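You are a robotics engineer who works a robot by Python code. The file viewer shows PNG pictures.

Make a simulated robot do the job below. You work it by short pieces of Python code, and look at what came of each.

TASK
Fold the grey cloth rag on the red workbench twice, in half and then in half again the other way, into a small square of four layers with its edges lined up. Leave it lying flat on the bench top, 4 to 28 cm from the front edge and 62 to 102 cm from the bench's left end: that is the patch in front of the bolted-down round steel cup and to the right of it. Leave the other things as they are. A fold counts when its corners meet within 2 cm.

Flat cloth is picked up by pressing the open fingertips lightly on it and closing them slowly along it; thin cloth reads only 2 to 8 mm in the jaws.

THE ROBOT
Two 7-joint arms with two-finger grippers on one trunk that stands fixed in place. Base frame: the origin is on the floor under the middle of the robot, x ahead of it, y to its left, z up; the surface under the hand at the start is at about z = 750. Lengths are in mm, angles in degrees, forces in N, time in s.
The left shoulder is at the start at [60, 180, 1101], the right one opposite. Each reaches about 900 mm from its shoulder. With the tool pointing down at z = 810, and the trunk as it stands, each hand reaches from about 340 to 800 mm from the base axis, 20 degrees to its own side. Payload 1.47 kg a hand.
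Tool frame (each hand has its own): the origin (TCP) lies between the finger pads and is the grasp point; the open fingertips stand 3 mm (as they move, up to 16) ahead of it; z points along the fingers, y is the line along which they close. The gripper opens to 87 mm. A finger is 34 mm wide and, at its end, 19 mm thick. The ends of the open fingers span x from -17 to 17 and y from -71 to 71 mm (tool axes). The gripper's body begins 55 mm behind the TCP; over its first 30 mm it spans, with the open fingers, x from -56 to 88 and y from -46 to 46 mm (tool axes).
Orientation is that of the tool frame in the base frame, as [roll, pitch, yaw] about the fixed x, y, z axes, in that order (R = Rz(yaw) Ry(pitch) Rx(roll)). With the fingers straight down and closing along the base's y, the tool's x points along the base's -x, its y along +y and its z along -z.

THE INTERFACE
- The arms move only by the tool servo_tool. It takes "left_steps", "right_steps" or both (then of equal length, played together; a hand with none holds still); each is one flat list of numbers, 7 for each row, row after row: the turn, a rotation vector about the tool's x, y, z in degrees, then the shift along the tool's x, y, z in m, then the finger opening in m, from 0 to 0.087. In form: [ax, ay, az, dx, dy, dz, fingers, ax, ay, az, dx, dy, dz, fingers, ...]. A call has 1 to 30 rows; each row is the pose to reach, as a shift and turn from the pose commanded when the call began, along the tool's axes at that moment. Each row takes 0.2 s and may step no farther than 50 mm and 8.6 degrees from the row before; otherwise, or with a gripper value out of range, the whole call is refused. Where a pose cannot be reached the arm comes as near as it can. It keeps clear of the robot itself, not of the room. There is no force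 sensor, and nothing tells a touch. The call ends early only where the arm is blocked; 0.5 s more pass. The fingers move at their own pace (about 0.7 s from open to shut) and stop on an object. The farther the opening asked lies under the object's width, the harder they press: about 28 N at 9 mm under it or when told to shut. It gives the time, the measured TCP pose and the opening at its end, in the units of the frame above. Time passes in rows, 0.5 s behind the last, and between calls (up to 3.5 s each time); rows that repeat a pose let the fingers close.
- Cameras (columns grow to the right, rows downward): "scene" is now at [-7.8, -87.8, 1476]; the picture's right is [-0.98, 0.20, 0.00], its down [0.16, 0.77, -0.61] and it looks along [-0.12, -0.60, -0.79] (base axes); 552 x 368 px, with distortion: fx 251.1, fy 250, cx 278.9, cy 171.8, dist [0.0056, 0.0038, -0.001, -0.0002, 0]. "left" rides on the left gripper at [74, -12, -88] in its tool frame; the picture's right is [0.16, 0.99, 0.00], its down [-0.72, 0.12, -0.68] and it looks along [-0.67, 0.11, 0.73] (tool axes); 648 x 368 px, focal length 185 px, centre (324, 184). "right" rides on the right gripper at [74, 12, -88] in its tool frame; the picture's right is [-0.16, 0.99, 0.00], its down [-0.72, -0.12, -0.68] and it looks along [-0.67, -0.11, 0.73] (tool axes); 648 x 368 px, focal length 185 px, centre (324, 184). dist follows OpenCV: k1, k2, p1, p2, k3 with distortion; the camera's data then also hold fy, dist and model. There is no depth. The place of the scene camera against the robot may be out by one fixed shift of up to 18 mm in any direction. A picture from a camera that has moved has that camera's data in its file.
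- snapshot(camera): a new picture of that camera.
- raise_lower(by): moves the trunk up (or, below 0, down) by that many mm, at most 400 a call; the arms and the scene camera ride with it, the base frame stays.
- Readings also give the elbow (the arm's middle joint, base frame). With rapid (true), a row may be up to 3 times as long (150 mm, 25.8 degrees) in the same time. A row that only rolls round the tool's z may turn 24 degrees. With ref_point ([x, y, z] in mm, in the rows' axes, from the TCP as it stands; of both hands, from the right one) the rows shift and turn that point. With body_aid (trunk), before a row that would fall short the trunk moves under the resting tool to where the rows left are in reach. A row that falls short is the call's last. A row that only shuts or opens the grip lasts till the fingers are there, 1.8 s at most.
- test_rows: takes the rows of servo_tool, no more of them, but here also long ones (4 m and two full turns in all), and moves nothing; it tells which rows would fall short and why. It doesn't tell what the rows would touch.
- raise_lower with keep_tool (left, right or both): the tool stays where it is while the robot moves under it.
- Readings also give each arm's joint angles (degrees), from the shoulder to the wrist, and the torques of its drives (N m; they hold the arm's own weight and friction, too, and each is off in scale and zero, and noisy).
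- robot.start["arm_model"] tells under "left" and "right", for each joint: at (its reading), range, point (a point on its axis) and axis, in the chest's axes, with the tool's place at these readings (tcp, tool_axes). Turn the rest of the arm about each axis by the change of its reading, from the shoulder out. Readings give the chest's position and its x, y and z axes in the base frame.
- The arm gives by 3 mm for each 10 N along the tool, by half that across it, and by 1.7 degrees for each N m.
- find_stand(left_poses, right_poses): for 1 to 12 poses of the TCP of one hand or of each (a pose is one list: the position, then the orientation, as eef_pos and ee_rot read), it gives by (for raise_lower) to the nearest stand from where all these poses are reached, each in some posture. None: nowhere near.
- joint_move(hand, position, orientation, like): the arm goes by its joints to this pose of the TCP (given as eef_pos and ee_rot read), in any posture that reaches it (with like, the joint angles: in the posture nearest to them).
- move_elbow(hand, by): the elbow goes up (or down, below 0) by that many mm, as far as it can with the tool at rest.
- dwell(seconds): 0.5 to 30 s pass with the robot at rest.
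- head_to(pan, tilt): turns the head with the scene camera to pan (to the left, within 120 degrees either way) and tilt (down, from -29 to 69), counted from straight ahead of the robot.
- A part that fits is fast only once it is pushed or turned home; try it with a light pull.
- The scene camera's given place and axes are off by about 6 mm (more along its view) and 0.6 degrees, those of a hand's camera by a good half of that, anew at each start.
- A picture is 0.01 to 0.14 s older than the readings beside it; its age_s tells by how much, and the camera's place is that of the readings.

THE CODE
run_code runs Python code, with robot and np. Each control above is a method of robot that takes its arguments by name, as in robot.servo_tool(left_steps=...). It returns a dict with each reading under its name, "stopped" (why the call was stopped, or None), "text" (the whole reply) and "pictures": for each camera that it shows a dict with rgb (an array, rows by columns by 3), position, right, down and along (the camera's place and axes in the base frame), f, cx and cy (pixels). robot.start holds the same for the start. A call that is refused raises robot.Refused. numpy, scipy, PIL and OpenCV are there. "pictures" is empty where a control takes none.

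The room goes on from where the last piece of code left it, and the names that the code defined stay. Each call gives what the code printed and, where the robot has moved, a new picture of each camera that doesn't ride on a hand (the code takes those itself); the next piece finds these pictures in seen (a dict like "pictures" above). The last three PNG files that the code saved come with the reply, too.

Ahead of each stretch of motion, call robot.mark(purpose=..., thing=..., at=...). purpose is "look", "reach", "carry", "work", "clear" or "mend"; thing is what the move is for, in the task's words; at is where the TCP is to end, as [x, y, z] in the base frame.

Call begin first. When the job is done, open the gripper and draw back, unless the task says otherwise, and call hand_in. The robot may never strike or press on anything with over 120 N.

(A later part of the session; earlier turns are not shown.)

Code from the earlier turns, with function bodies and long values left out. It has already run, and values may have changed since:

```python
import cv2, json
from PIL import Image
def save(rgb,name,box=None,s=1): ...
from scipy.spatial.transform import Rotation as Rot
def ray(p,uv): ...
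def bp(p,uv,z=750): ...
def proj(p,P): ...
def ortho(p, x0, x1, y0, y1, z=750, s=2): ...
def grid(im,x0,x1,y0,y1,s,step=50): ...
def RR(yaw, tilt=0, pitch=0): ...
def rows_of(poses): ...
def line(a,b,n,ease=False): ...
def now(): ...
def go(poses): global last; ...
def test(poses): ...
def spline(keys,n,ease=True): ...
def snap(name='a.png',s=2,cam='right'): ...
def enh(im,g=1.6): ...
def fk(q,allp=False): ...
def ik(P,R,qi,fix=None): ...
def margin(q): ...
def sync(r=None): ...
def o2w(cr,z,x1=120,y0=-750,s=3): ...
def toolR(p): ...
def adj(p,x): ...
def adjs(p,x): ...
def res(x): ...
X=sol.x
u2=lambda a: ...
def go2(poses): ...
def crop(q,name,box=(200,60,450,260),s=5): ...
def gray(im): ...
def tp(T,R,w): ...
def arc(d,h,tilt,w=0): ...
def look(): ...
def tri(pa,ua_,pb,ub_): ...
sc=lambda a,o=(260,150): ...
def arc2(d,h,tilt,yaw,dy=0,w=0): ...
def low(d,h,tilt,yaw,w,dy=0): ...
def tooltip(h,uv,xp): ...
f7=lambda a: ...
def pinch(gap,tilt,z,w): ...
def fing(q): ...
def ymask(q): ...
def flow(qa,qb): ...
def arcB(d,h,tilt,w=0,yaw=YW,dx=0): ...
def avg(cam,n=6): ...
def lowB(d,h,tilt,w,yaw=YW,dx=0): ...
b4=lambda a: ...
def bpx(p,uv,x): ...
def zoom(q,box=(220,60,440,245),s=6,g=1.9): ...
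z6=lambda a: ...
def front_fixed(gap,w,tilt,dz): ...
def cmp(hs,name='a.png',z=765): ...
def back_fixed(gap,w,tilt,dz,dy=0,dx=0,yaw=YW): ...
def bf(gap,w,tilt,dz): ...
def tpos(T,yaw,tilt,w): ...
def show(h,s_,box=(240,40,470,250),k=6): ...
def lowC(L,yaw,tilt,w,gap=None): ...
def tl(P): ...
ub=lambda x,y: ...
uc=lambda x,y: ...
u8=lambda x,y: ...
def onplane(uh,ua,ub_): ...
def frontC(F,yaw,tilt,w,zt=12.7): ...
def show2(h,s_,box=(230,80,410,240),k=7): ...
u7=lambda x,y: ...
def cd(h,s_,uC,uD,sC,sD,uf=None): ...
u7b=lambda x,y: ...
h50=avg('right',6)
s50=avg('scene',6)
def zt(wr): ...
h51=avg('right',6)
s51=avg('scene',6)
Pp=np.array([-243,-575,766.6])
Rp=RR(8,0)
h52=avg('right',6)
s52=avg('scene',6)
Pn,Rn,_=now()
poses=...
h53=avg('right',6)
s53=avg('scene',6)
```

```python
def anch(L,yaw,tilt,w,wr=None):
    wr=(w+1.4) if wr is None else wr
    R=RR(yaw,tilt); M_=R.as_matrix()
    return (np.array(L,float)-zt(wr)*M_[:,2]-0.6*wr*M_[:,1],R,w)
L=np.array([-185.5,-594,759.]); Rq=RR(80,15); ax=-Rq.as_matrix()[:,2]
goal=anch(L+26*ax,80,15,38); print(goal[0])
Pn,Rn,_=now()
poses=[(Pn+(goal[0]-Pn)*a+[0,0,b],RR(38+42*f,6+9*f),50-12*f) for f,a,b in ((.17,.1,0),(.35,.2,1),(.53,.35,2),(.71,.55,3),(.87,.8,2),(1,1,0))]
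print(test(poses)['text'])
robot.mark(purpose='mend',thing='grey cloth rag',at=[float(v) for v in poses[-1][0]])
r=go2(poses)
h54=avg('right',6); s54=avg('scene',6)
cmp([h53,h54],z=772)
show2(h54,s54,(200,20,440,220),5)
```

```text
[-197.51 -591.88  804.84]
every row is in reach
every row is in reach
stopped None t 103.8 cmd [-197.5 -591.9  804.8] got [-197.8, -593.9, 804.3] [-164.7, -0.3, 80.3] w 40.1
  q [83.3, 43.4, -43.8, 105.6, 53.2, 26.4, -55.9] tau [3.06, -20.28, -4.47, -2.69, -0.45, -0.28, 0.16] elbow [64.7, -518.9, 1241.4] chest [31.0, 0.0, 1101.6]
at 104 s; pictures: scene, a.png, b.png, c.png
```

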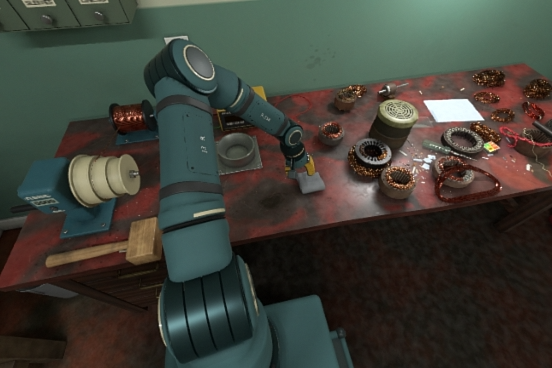

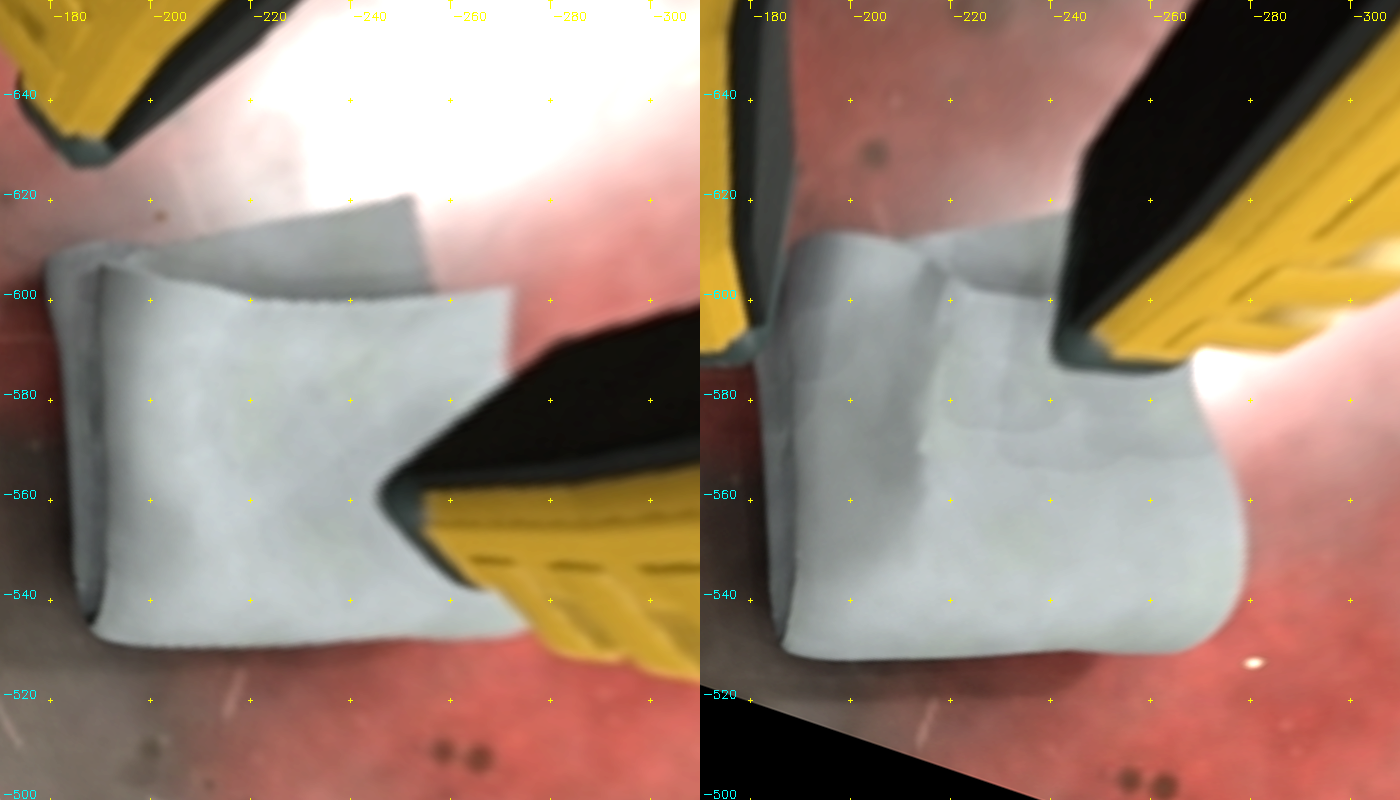

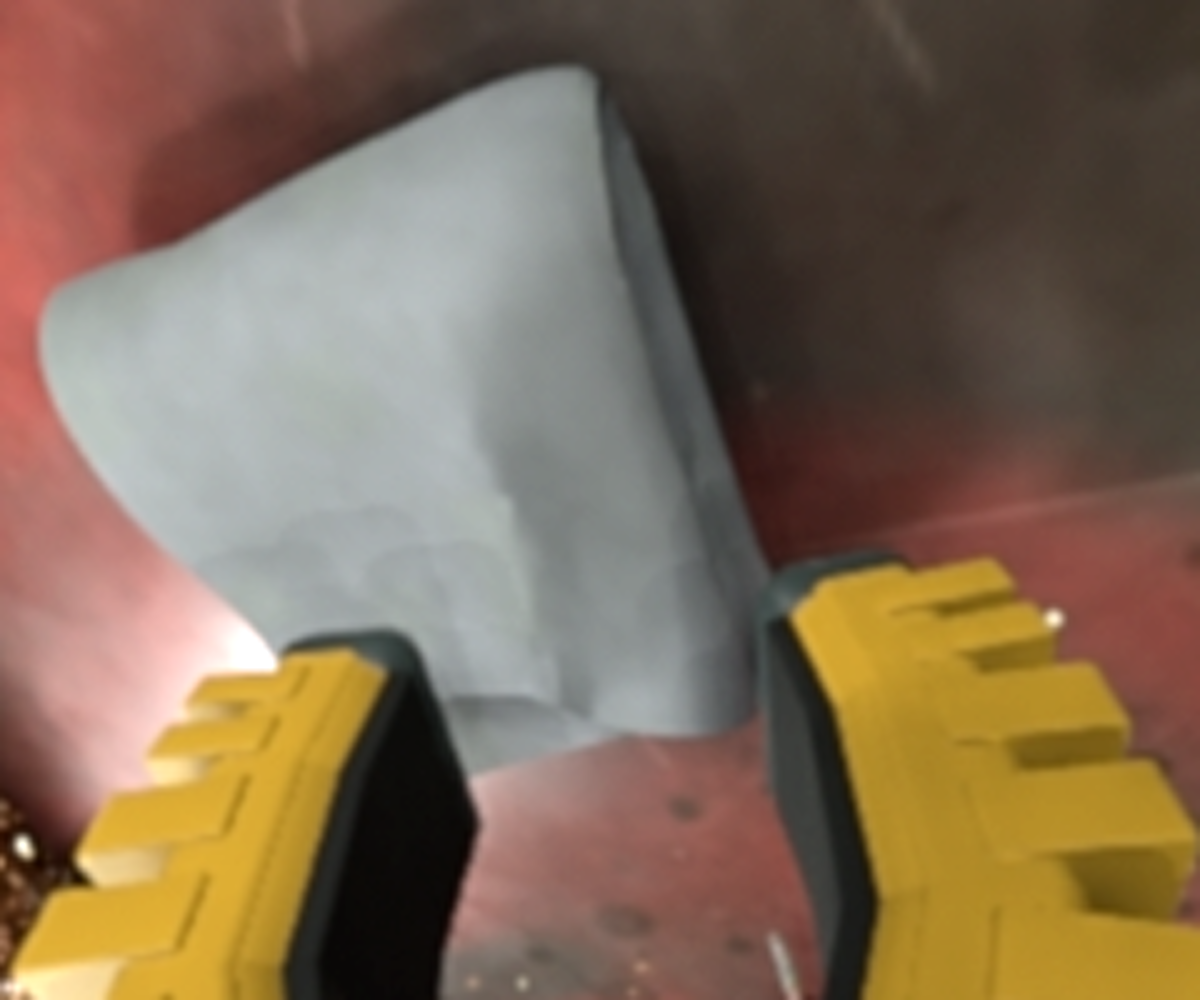

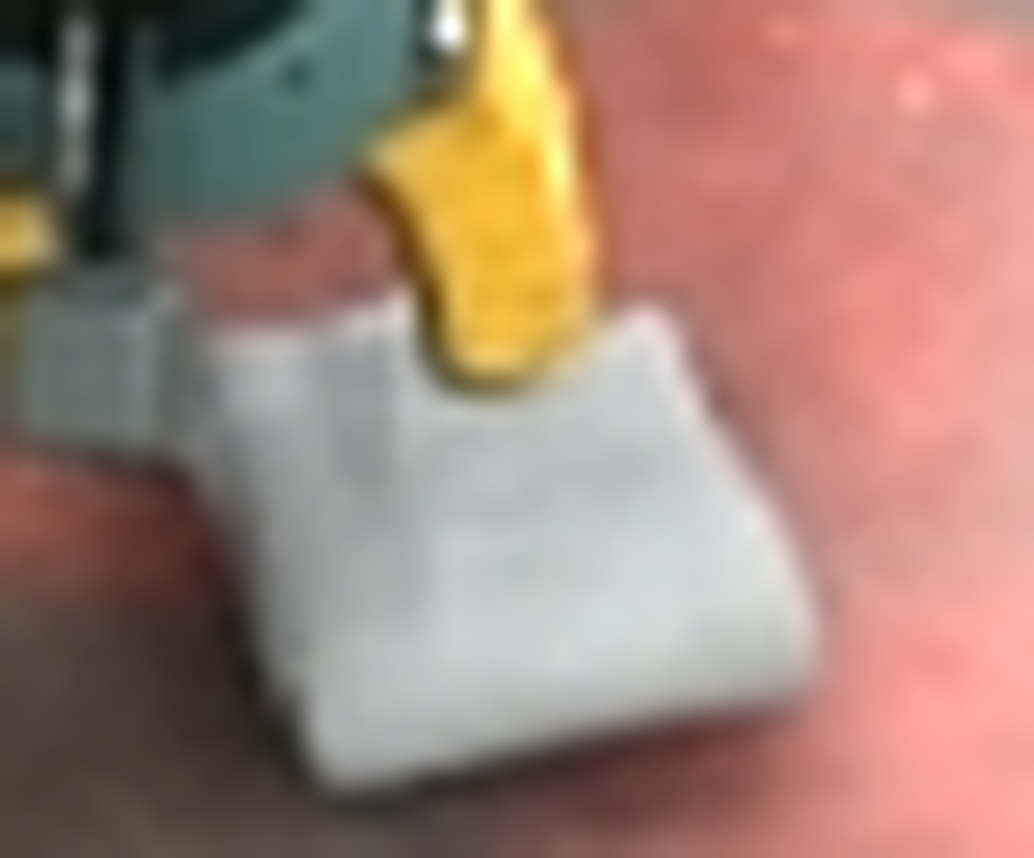

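```python
L=np.array([-185,-592,759.])
poses=[anch(L+16*ax+[1,0,0],80,15,38),anch(L+6*ax,80,15,38),anch(L,80,15,38),anch(L,80,15,33,37.5),anch(L,80,16,28,33),anch(L,80,17,24,28),anch(L,80,18,24)]
print(test(poses)['text'])
robot.mark(purpose='mend',thing='grey cloth rag',at=[float(v) for v in poses[-1][0]])
r=go2(poses)
h55=avg('right',6); s55=avg('scene',6)
cmp([h54,h55],z=768)
show2(h55,s55,(200,20,440,220),5)
```

```text
every row is in reach
every row is in reach
stopped None t 105.6 cmd [-194.4 -590.3  778.9] got [-193.5, -590.7, 778.4] [-161.8, -0.3, 80.1] w 25.2
  q [82.1, 47.0, -43.0, 105.2, 54.3, 22.5, -54.1] tau [3.29, -19.6, -4.78, -2.75, -0.57, -0.37, 0.22] elbow [71.7, -525.6, 1216.8] chest [31.1, 0.0, 1101.6]
at 106 s; pictures: scene, a.png, b.png, c.png
```

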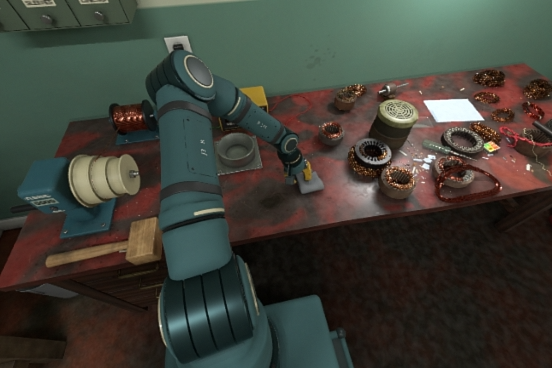

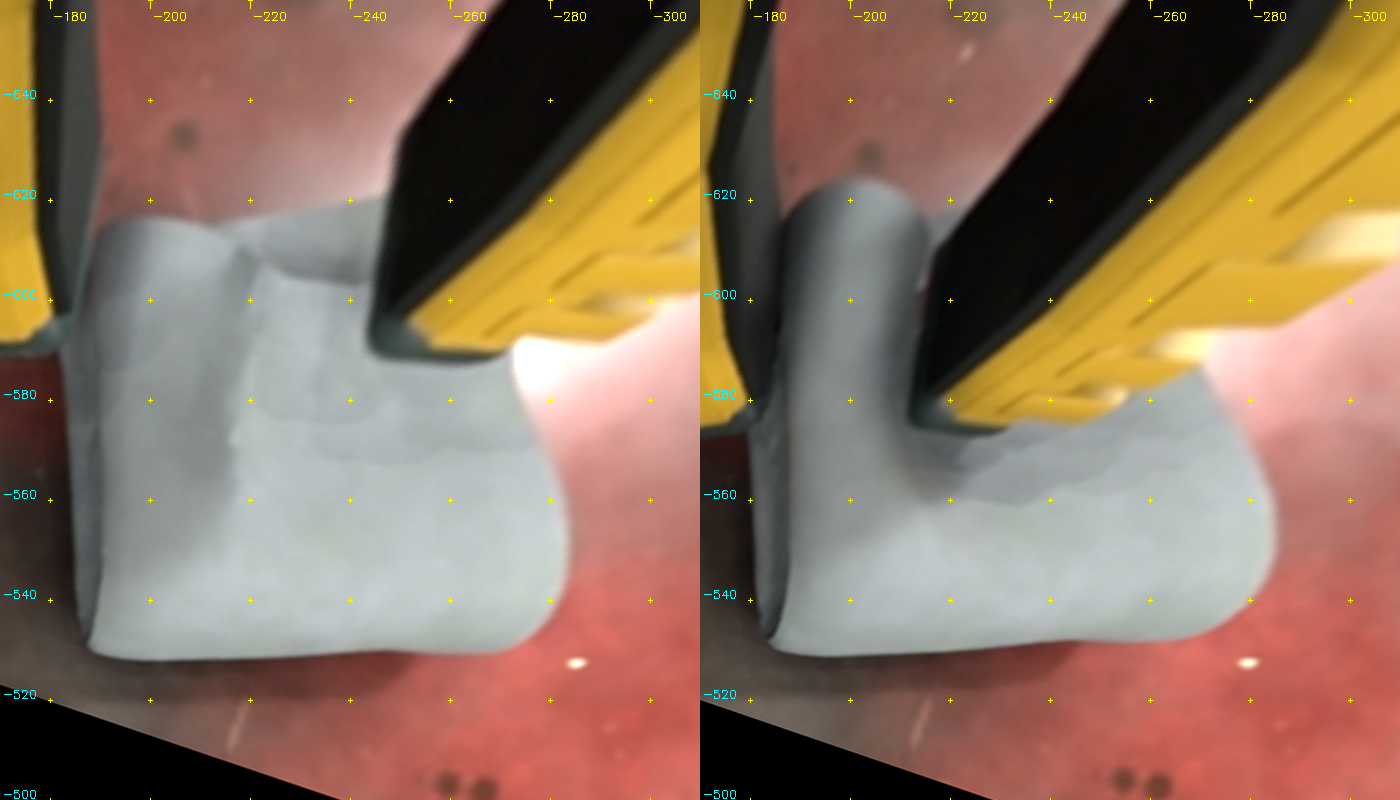

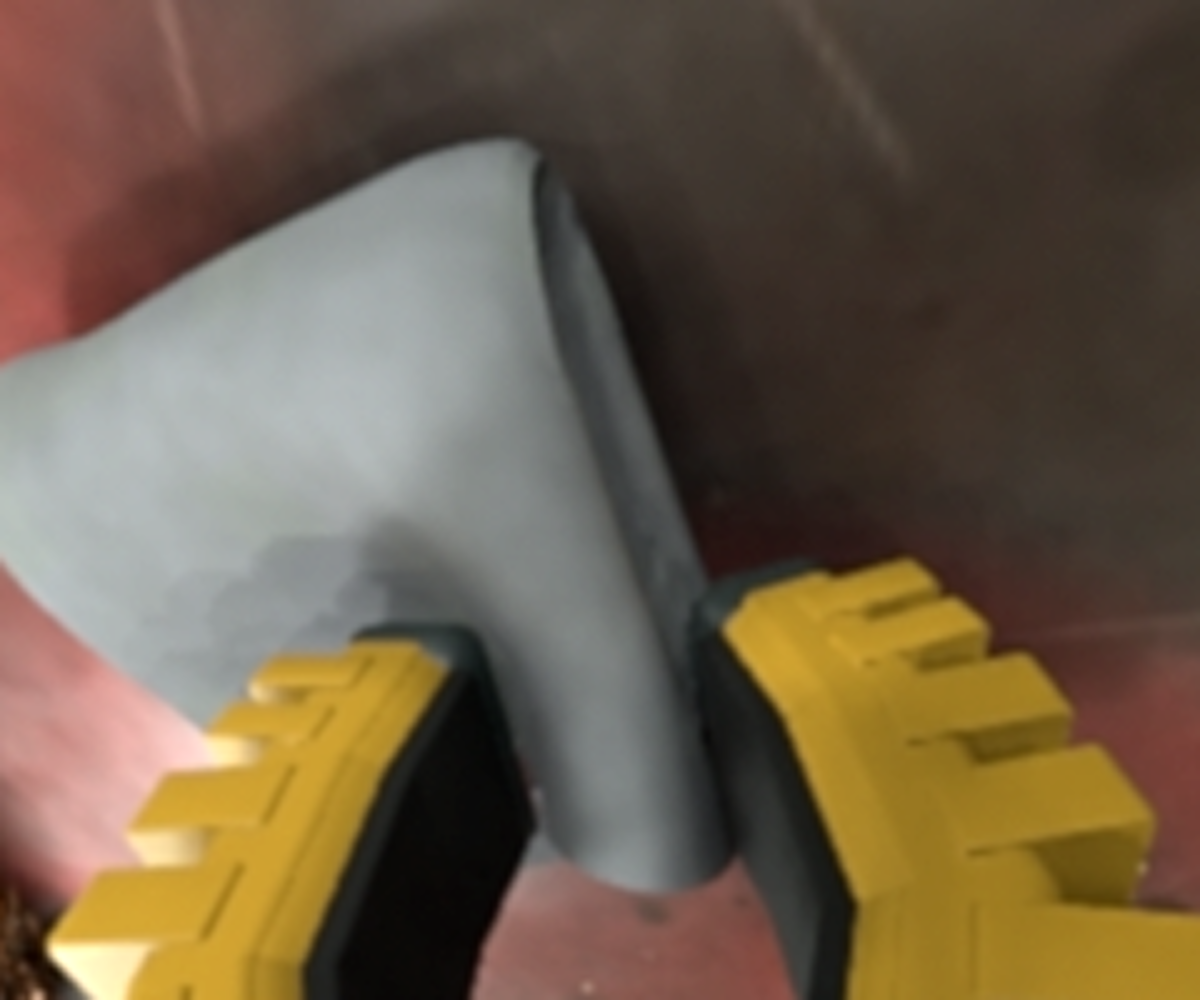

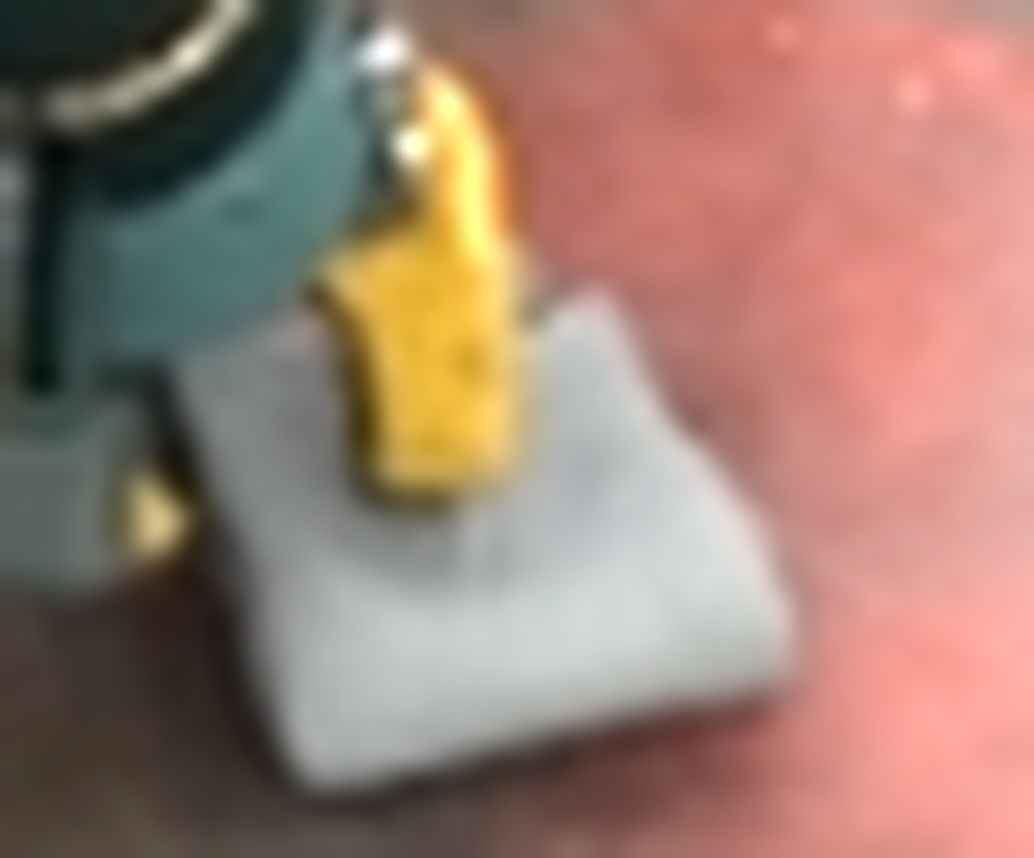

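```python
poses=[anch(L+[0,0,0.3],80,20,20,25),anch(L+[0,0,0.6],80,23,16,21),anch(L+[0,0,1],80,26,13,17.5),anch(L+[0,0,1.3],80,27,13)]
print(test(poses)['text'])
robot.mark(purpose='mend',thing='grey cloth rag',at=[float(v) for v in poses[-1][0]])
r=go2(poses)
h56=avg('right',6); s56=avg('scene',6)
cmp([h55,h56],z=768)
show2(h56,s56,(200,20,440,220),5)
```

```text
every row is in reach
every row is in reach
stopped None t 106.9 cmd [-185.5 -591.9  778.3] got [-186.0, -593.0, 778.1] [-152.8, 0.0, 80.0] w 14.4
  q [72.2, 52.4, -51.5, 106.2, 51.6, 19.5, -44.4] tau [3.06, -19.29, -5.79, -1.78, -0.6, -0.41, 0.2] elbow [126.1, -527.2, 1191.8] chest [30.9, 0.1, 1101.6]
at 107 s; pictures: scene, a.png, b.png, c.png
```

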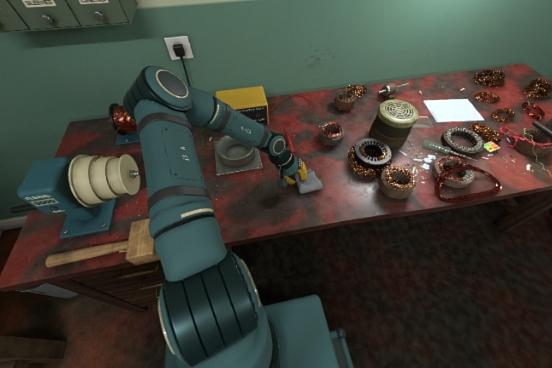

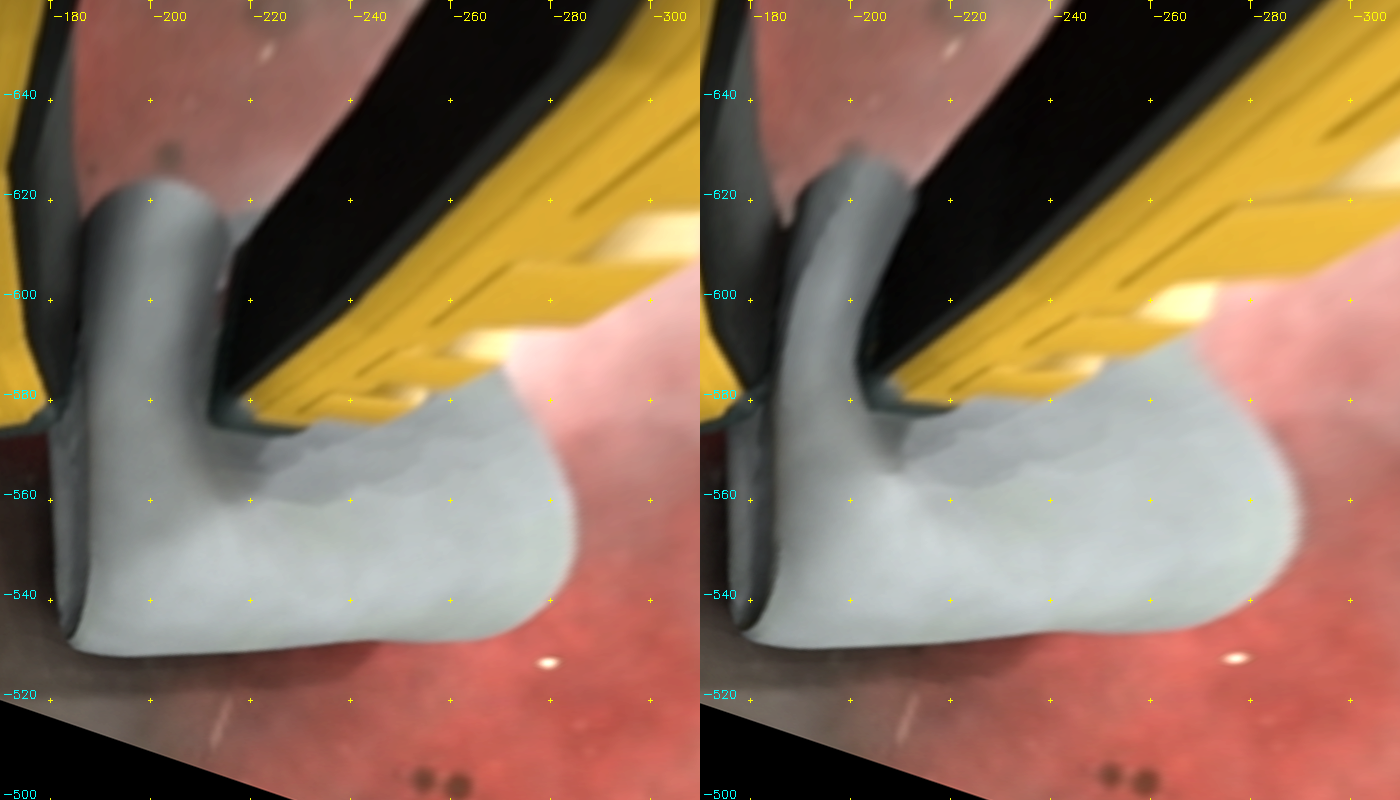

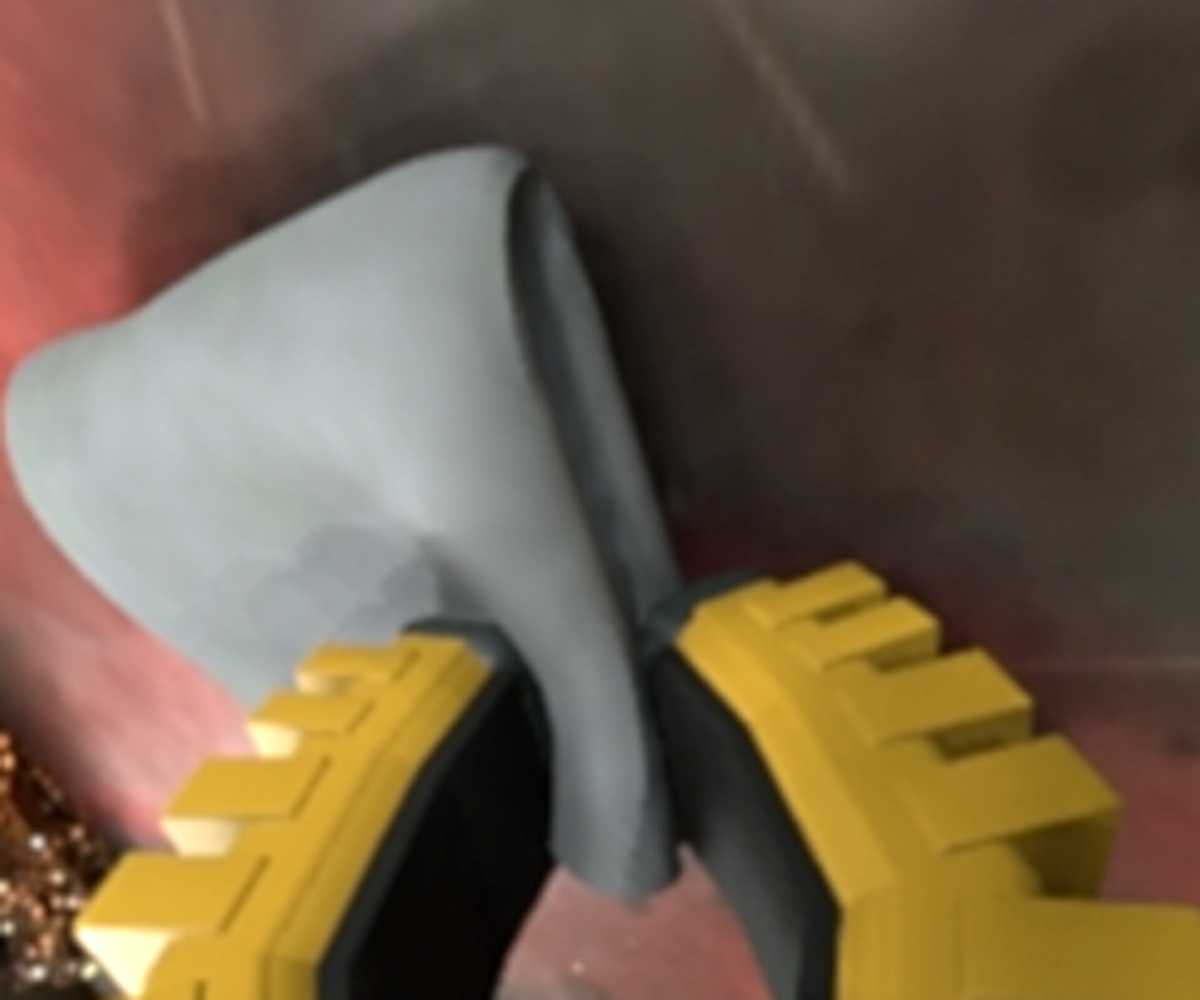

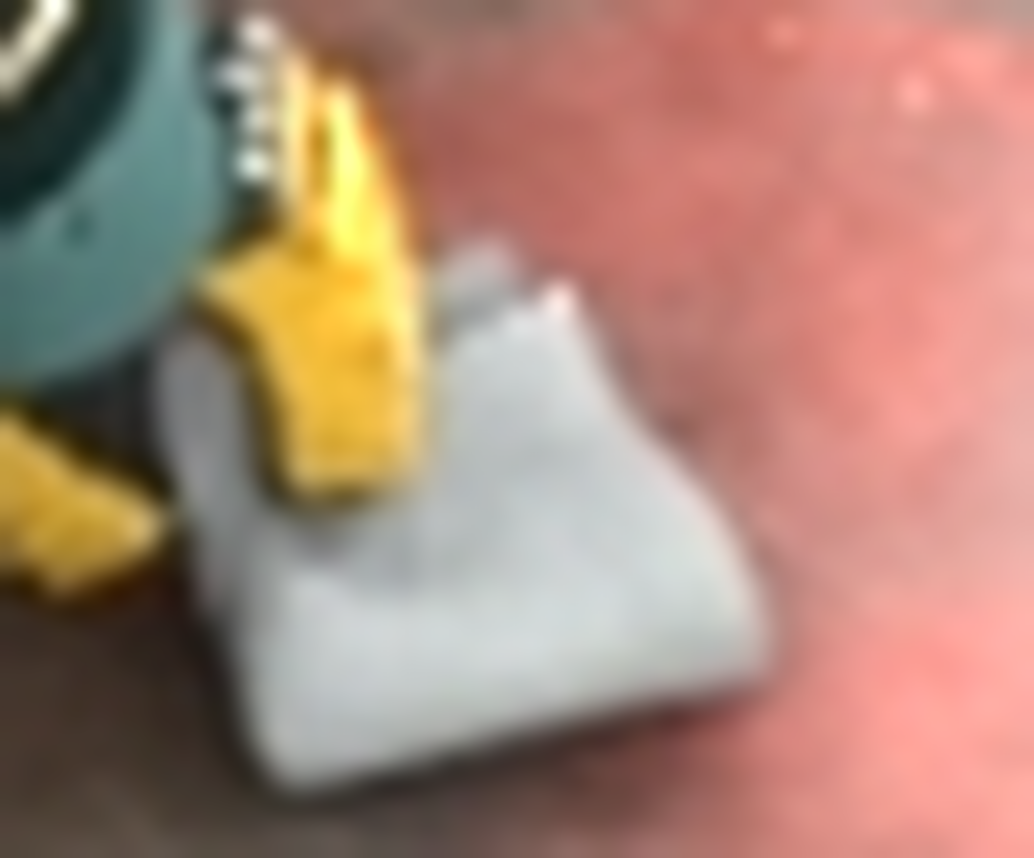

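```python
def sd(s_,sC,sD,zC=772,zD=767):
    S_=adjs(s_,X[7:13]); C_=bp(S_,[uc(*sC)],zC)[0]; D_=bp(S_,[uc(*sD)],zD)[0]; print('C',C_.round(1),'D',D_.round(1),(D_-C_).round(1),np.linalg.norm((D_-C_)[:2]).round(1))
sd(s50,(634,243),(522,183),778,773); sd(s56,(567,280),(497,238))
poses=[anch(L+[0,0,2],80,29,9.5,13),anch(L+[0,0,3],80,32,6,9.5),anch(L+[0,0,3.3],80,33,6,8)]
robot.mark(purpose='mend',thing='grey cloth rag',at=[float(v) for v in poses[-1][0]])
r=go2(poses)
h57=avg('right',6); s57=avg('scene',8)
cmp([h56,h57],z=768)
show2(h57,s57,(200,20,440,220),5)
```

```text
C [-262.9 -610.1  778. ] D [-250.3 -630.   773. ] [ 12.5 -19.9  -5. ] 23.5
C [-252.3 -610.3  772. ] D [-245.2 -625.   767. ] [  7.1 -14.7  -5. ] 16.3
stopped None t 108.0 cmd [-180.7 -592.8  777.9] got [-180.2, -592.6, 778.1] [-146.9, -0.1, 80.0] w 7.9
  q [66.0, 57.7, -57.5, 106.3, 50.0, 19.8, -37.8] tau [2.56, -18.74, -6.4, -1.39, -0.59, -0.42, 0.11] elbow [162.9, -526.2, 1165.7] chest [31.0, 0.0, 1101.6]
at 108 s; pictures: scene, a.png, b.png, c.png
```

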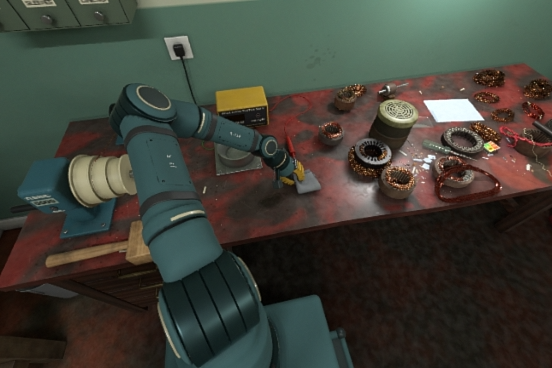

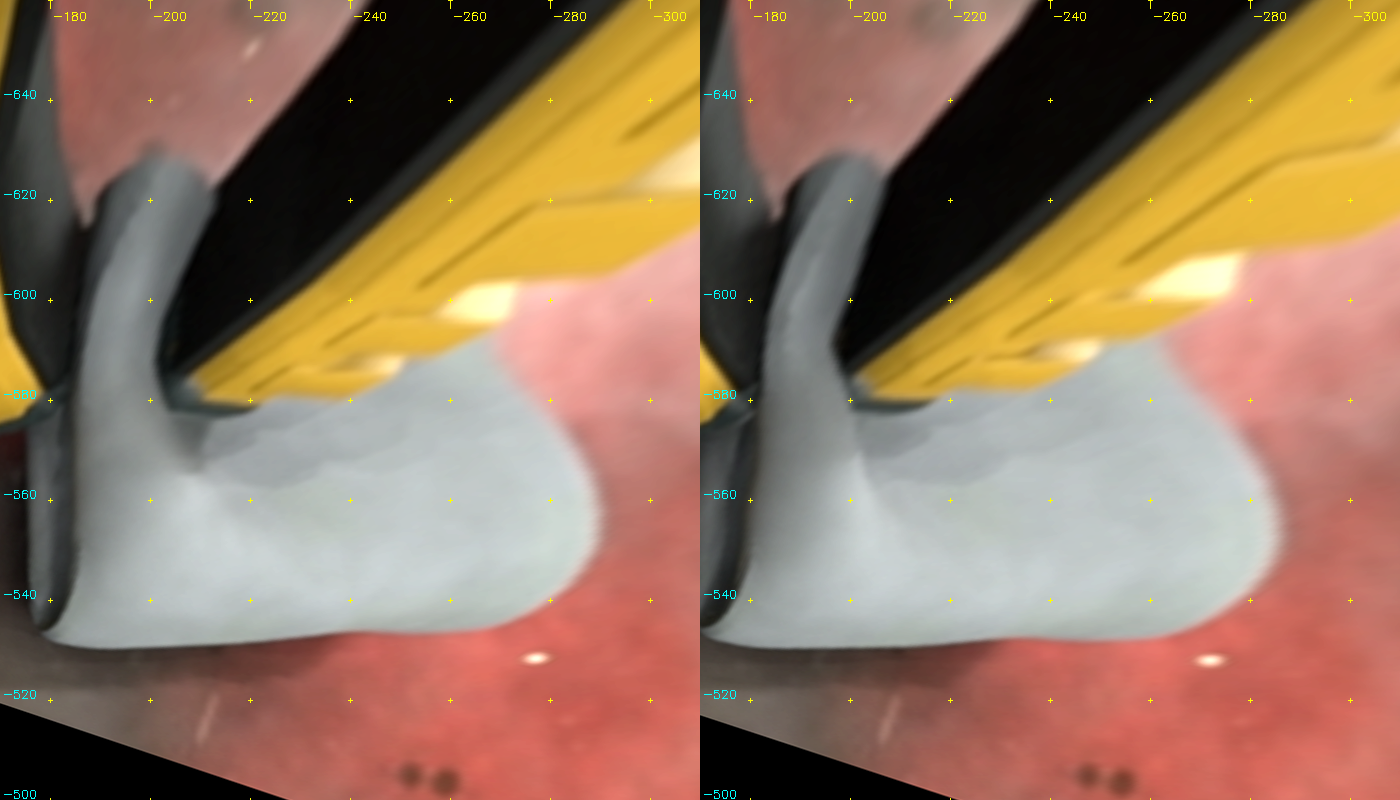

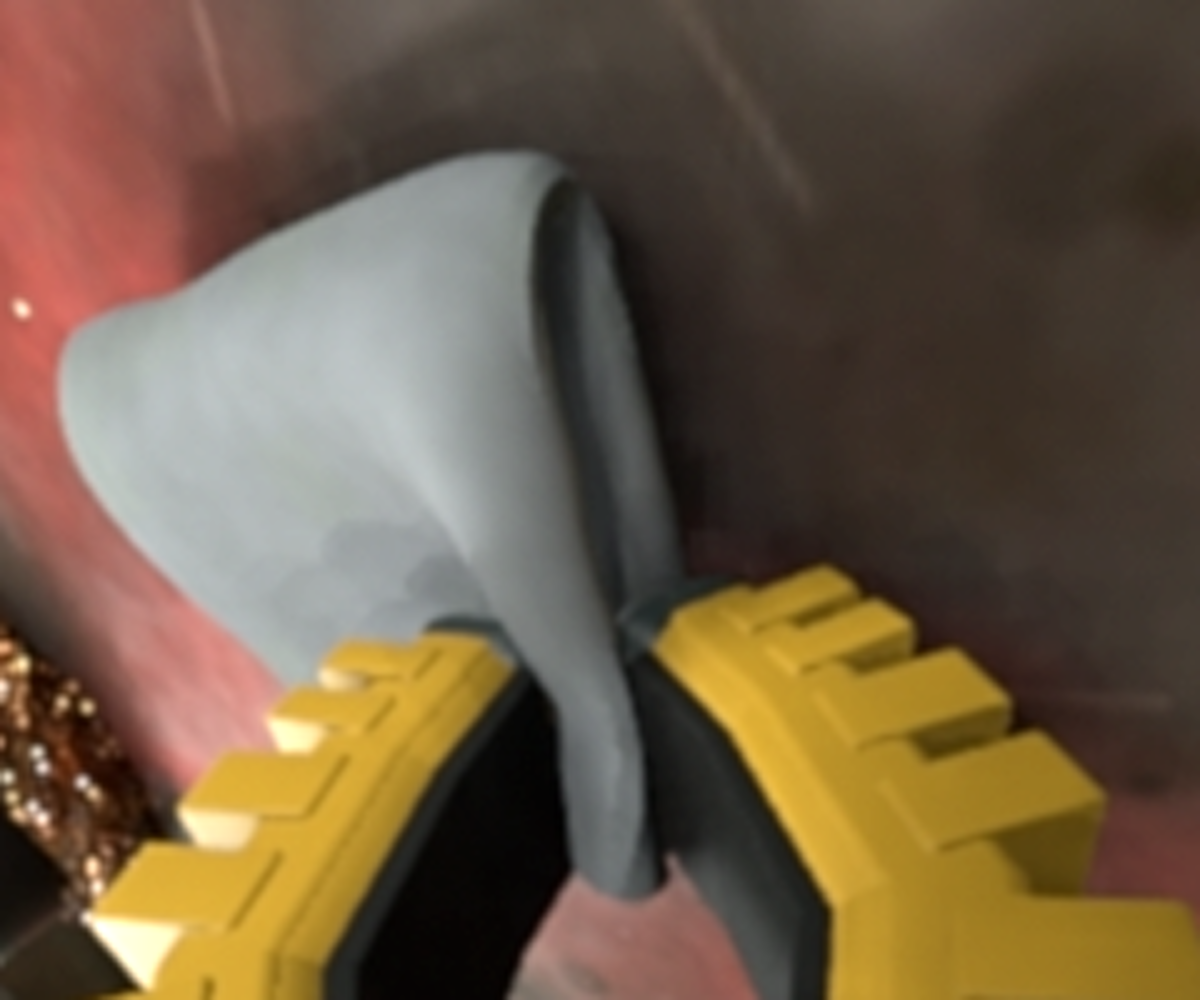

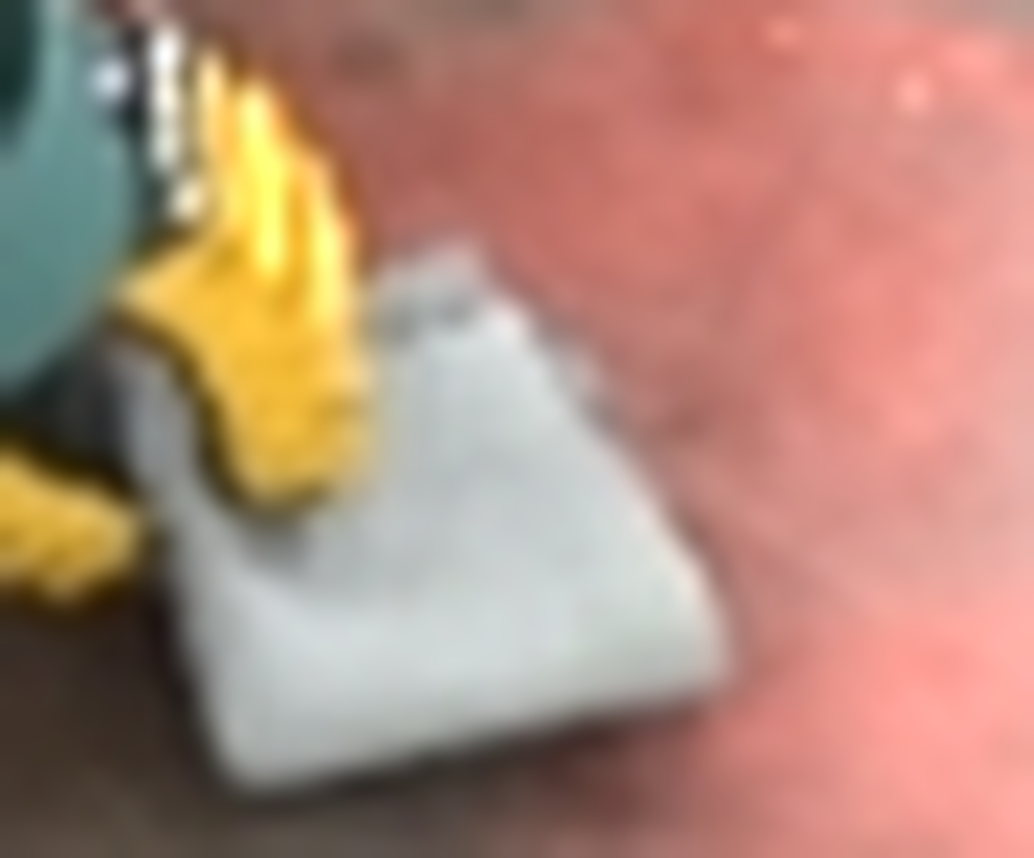

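```python
sd(s57,(510,297),(463,240),770,766)
S=adjs(s57,X[7:13])
print('lower corner',[bp(S,[uc(588,352)],z)[0].round(1) for z in (753,757)])
print('nose r',bp(S,[uc(730,670)],763)[0].round(1),'apex',bp(S,[uc(245,790)],763)[0].round(1))
s57b=avg('scene',24)
def so(s_,z=765,k=8): return grid(enh(ortho(adjs(s_,X[7:13]),-290,-160,-650,-510,z,k),1.6),-290,-160,-650,-510,k,10)
Image.fromarray(so(s57b)).save('a.png')
g=s57b['rgb'][162:197,290:330].astype(float)
Image.fromarray(cv2.resize(np.clip((g[...,2]-40)*2.2,0,255).astype(np.uint8),None,fx=26,fy=26,interpolation=cv2.INTER_CUBIC)).save('b.png')
Image.fromarray(cv2.resize(enh(h57['rgb']),None,fx=2,fy=2,interpolation=cv2.INTER_LANCZOS4)).save('c.png')
```

```text
C [-242.9 -610.4  770. ] D [-240.  -626.6  766. ] [  2.9 -16.2  -4. ] 16.5
lower corner [array([-257.8, -608.8,  753. ]), array([-256.4, -606. ,  757. ])]
nose r [-257.5 -536.1  763. ] apex [-176.9 -530.4  763. ]
at 108 s; pictures: a.png, b.png, c.png
```

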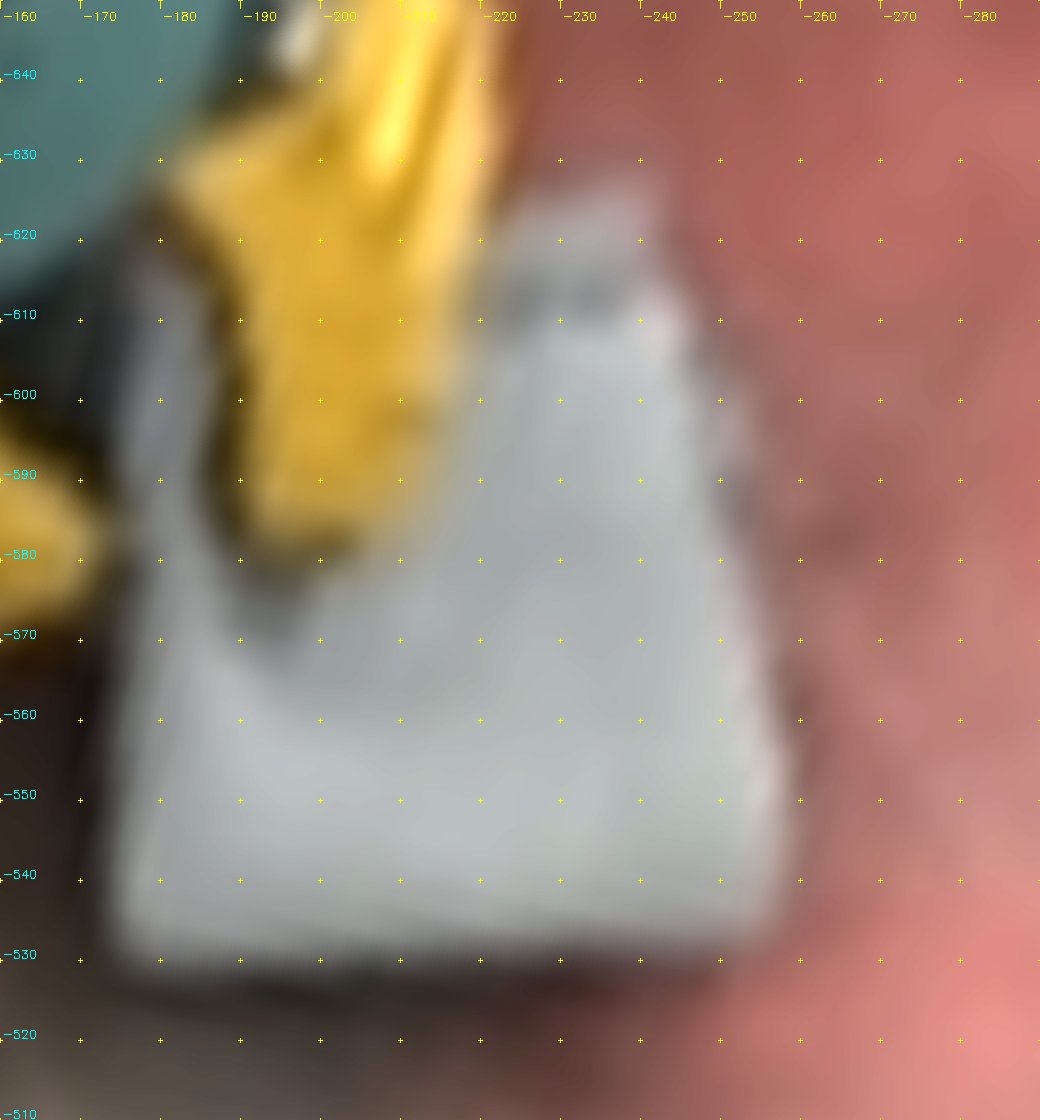

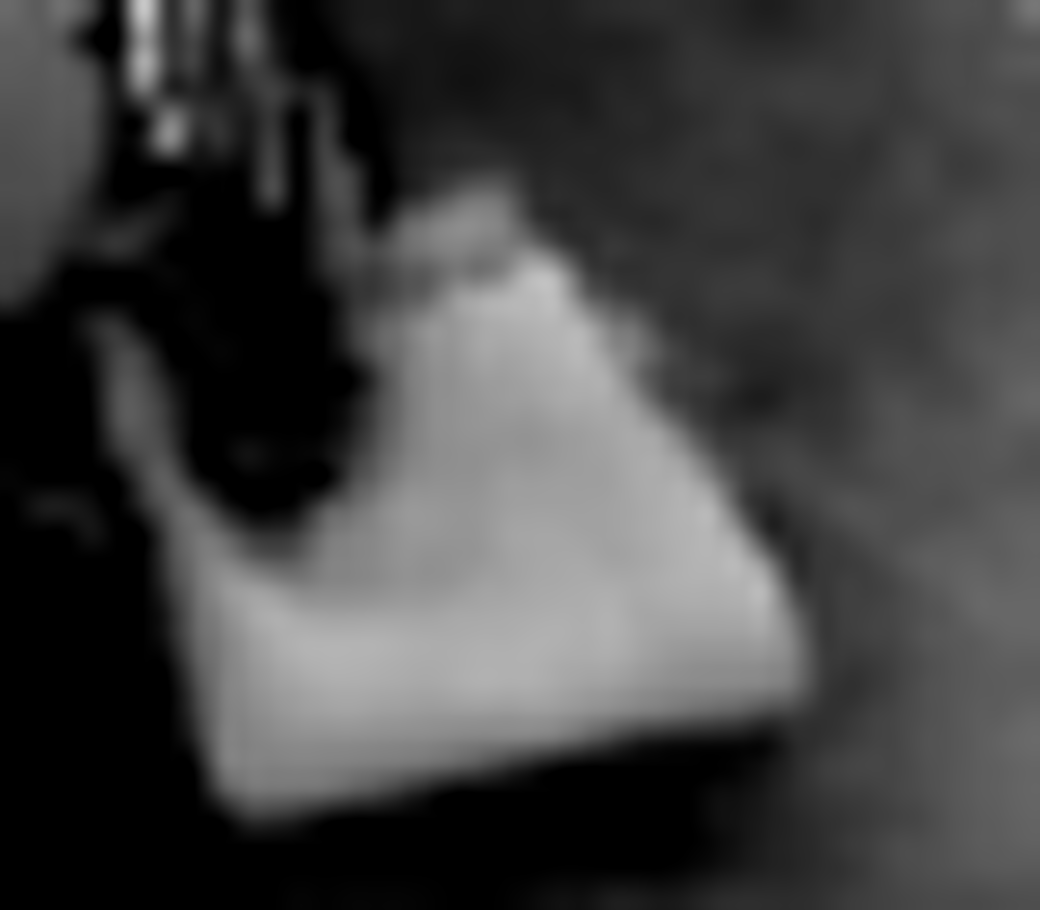

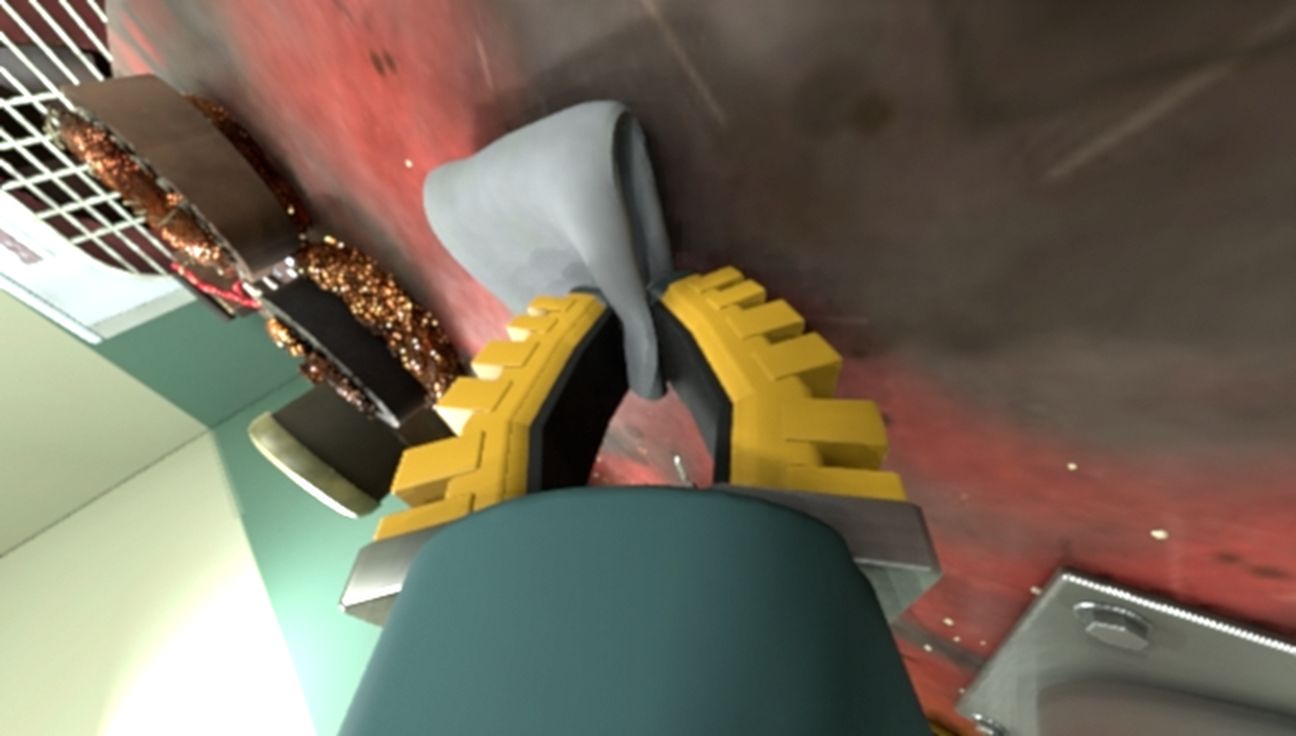

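```python
Pc0,Rc0,_=now()
AP=np.array([-179,-540,762.])
def swing(lift,turn,w,d=(0,0,0)):
    Q=Rot.from_euler('z',turn,degrees=True)*Rot.from_euler('x',-lift,degrees=True)
    return (AP+Q.apply(Pc0-AP)+np.array(d,float),Q*Rc0,w)
for a in (20,35,50): print(a,test([swing(a*k/6,0,0) for k in range(1,7)])['text'])
poses=[(Pc0,Rc0,0),swing(7,0,0),swing(14,-1,0),swing(21,-3,0),swing(26,-5,0)]
robot.mark(purpose='mend',thing='grey cloth rag',at=[float(v) for v in poses[-1][0]])
r=go2(poses)
h58=avg('right',6); s58=avg('scene',10)
Image.fromarray(cv2.resize(enh(h58['rgb']),None,fx=2,fy=2,interpolation=cv2.INTER_LANCZOS4)).save('a.png')
show2(h58,s58,(200,20,440,220),5)
```

```text
every row is in reach
20 every row is in reach
every row is in reach
35 every row is in reach
every row is in reach
50 every row is in reach
stopped None t 114.2 cmd [-184.2 -580.2  799.4] got [-183.6, -580.4, 798.6] [-151.6, 25.2, 74.2] w 7.9
  q [98.2, 36.2, -13.4, 121.2, 41.4, -24.5, -32.3] tau [2.87, -19.86, -1.43, -2.09, -0.38, -0.71, 0.22] elbow [16.6, -500.0, 1271.5] chest [30.8, 0.1, 1101.6]
at 114 s; pictures: scene, a.png, b.png, c.png
```

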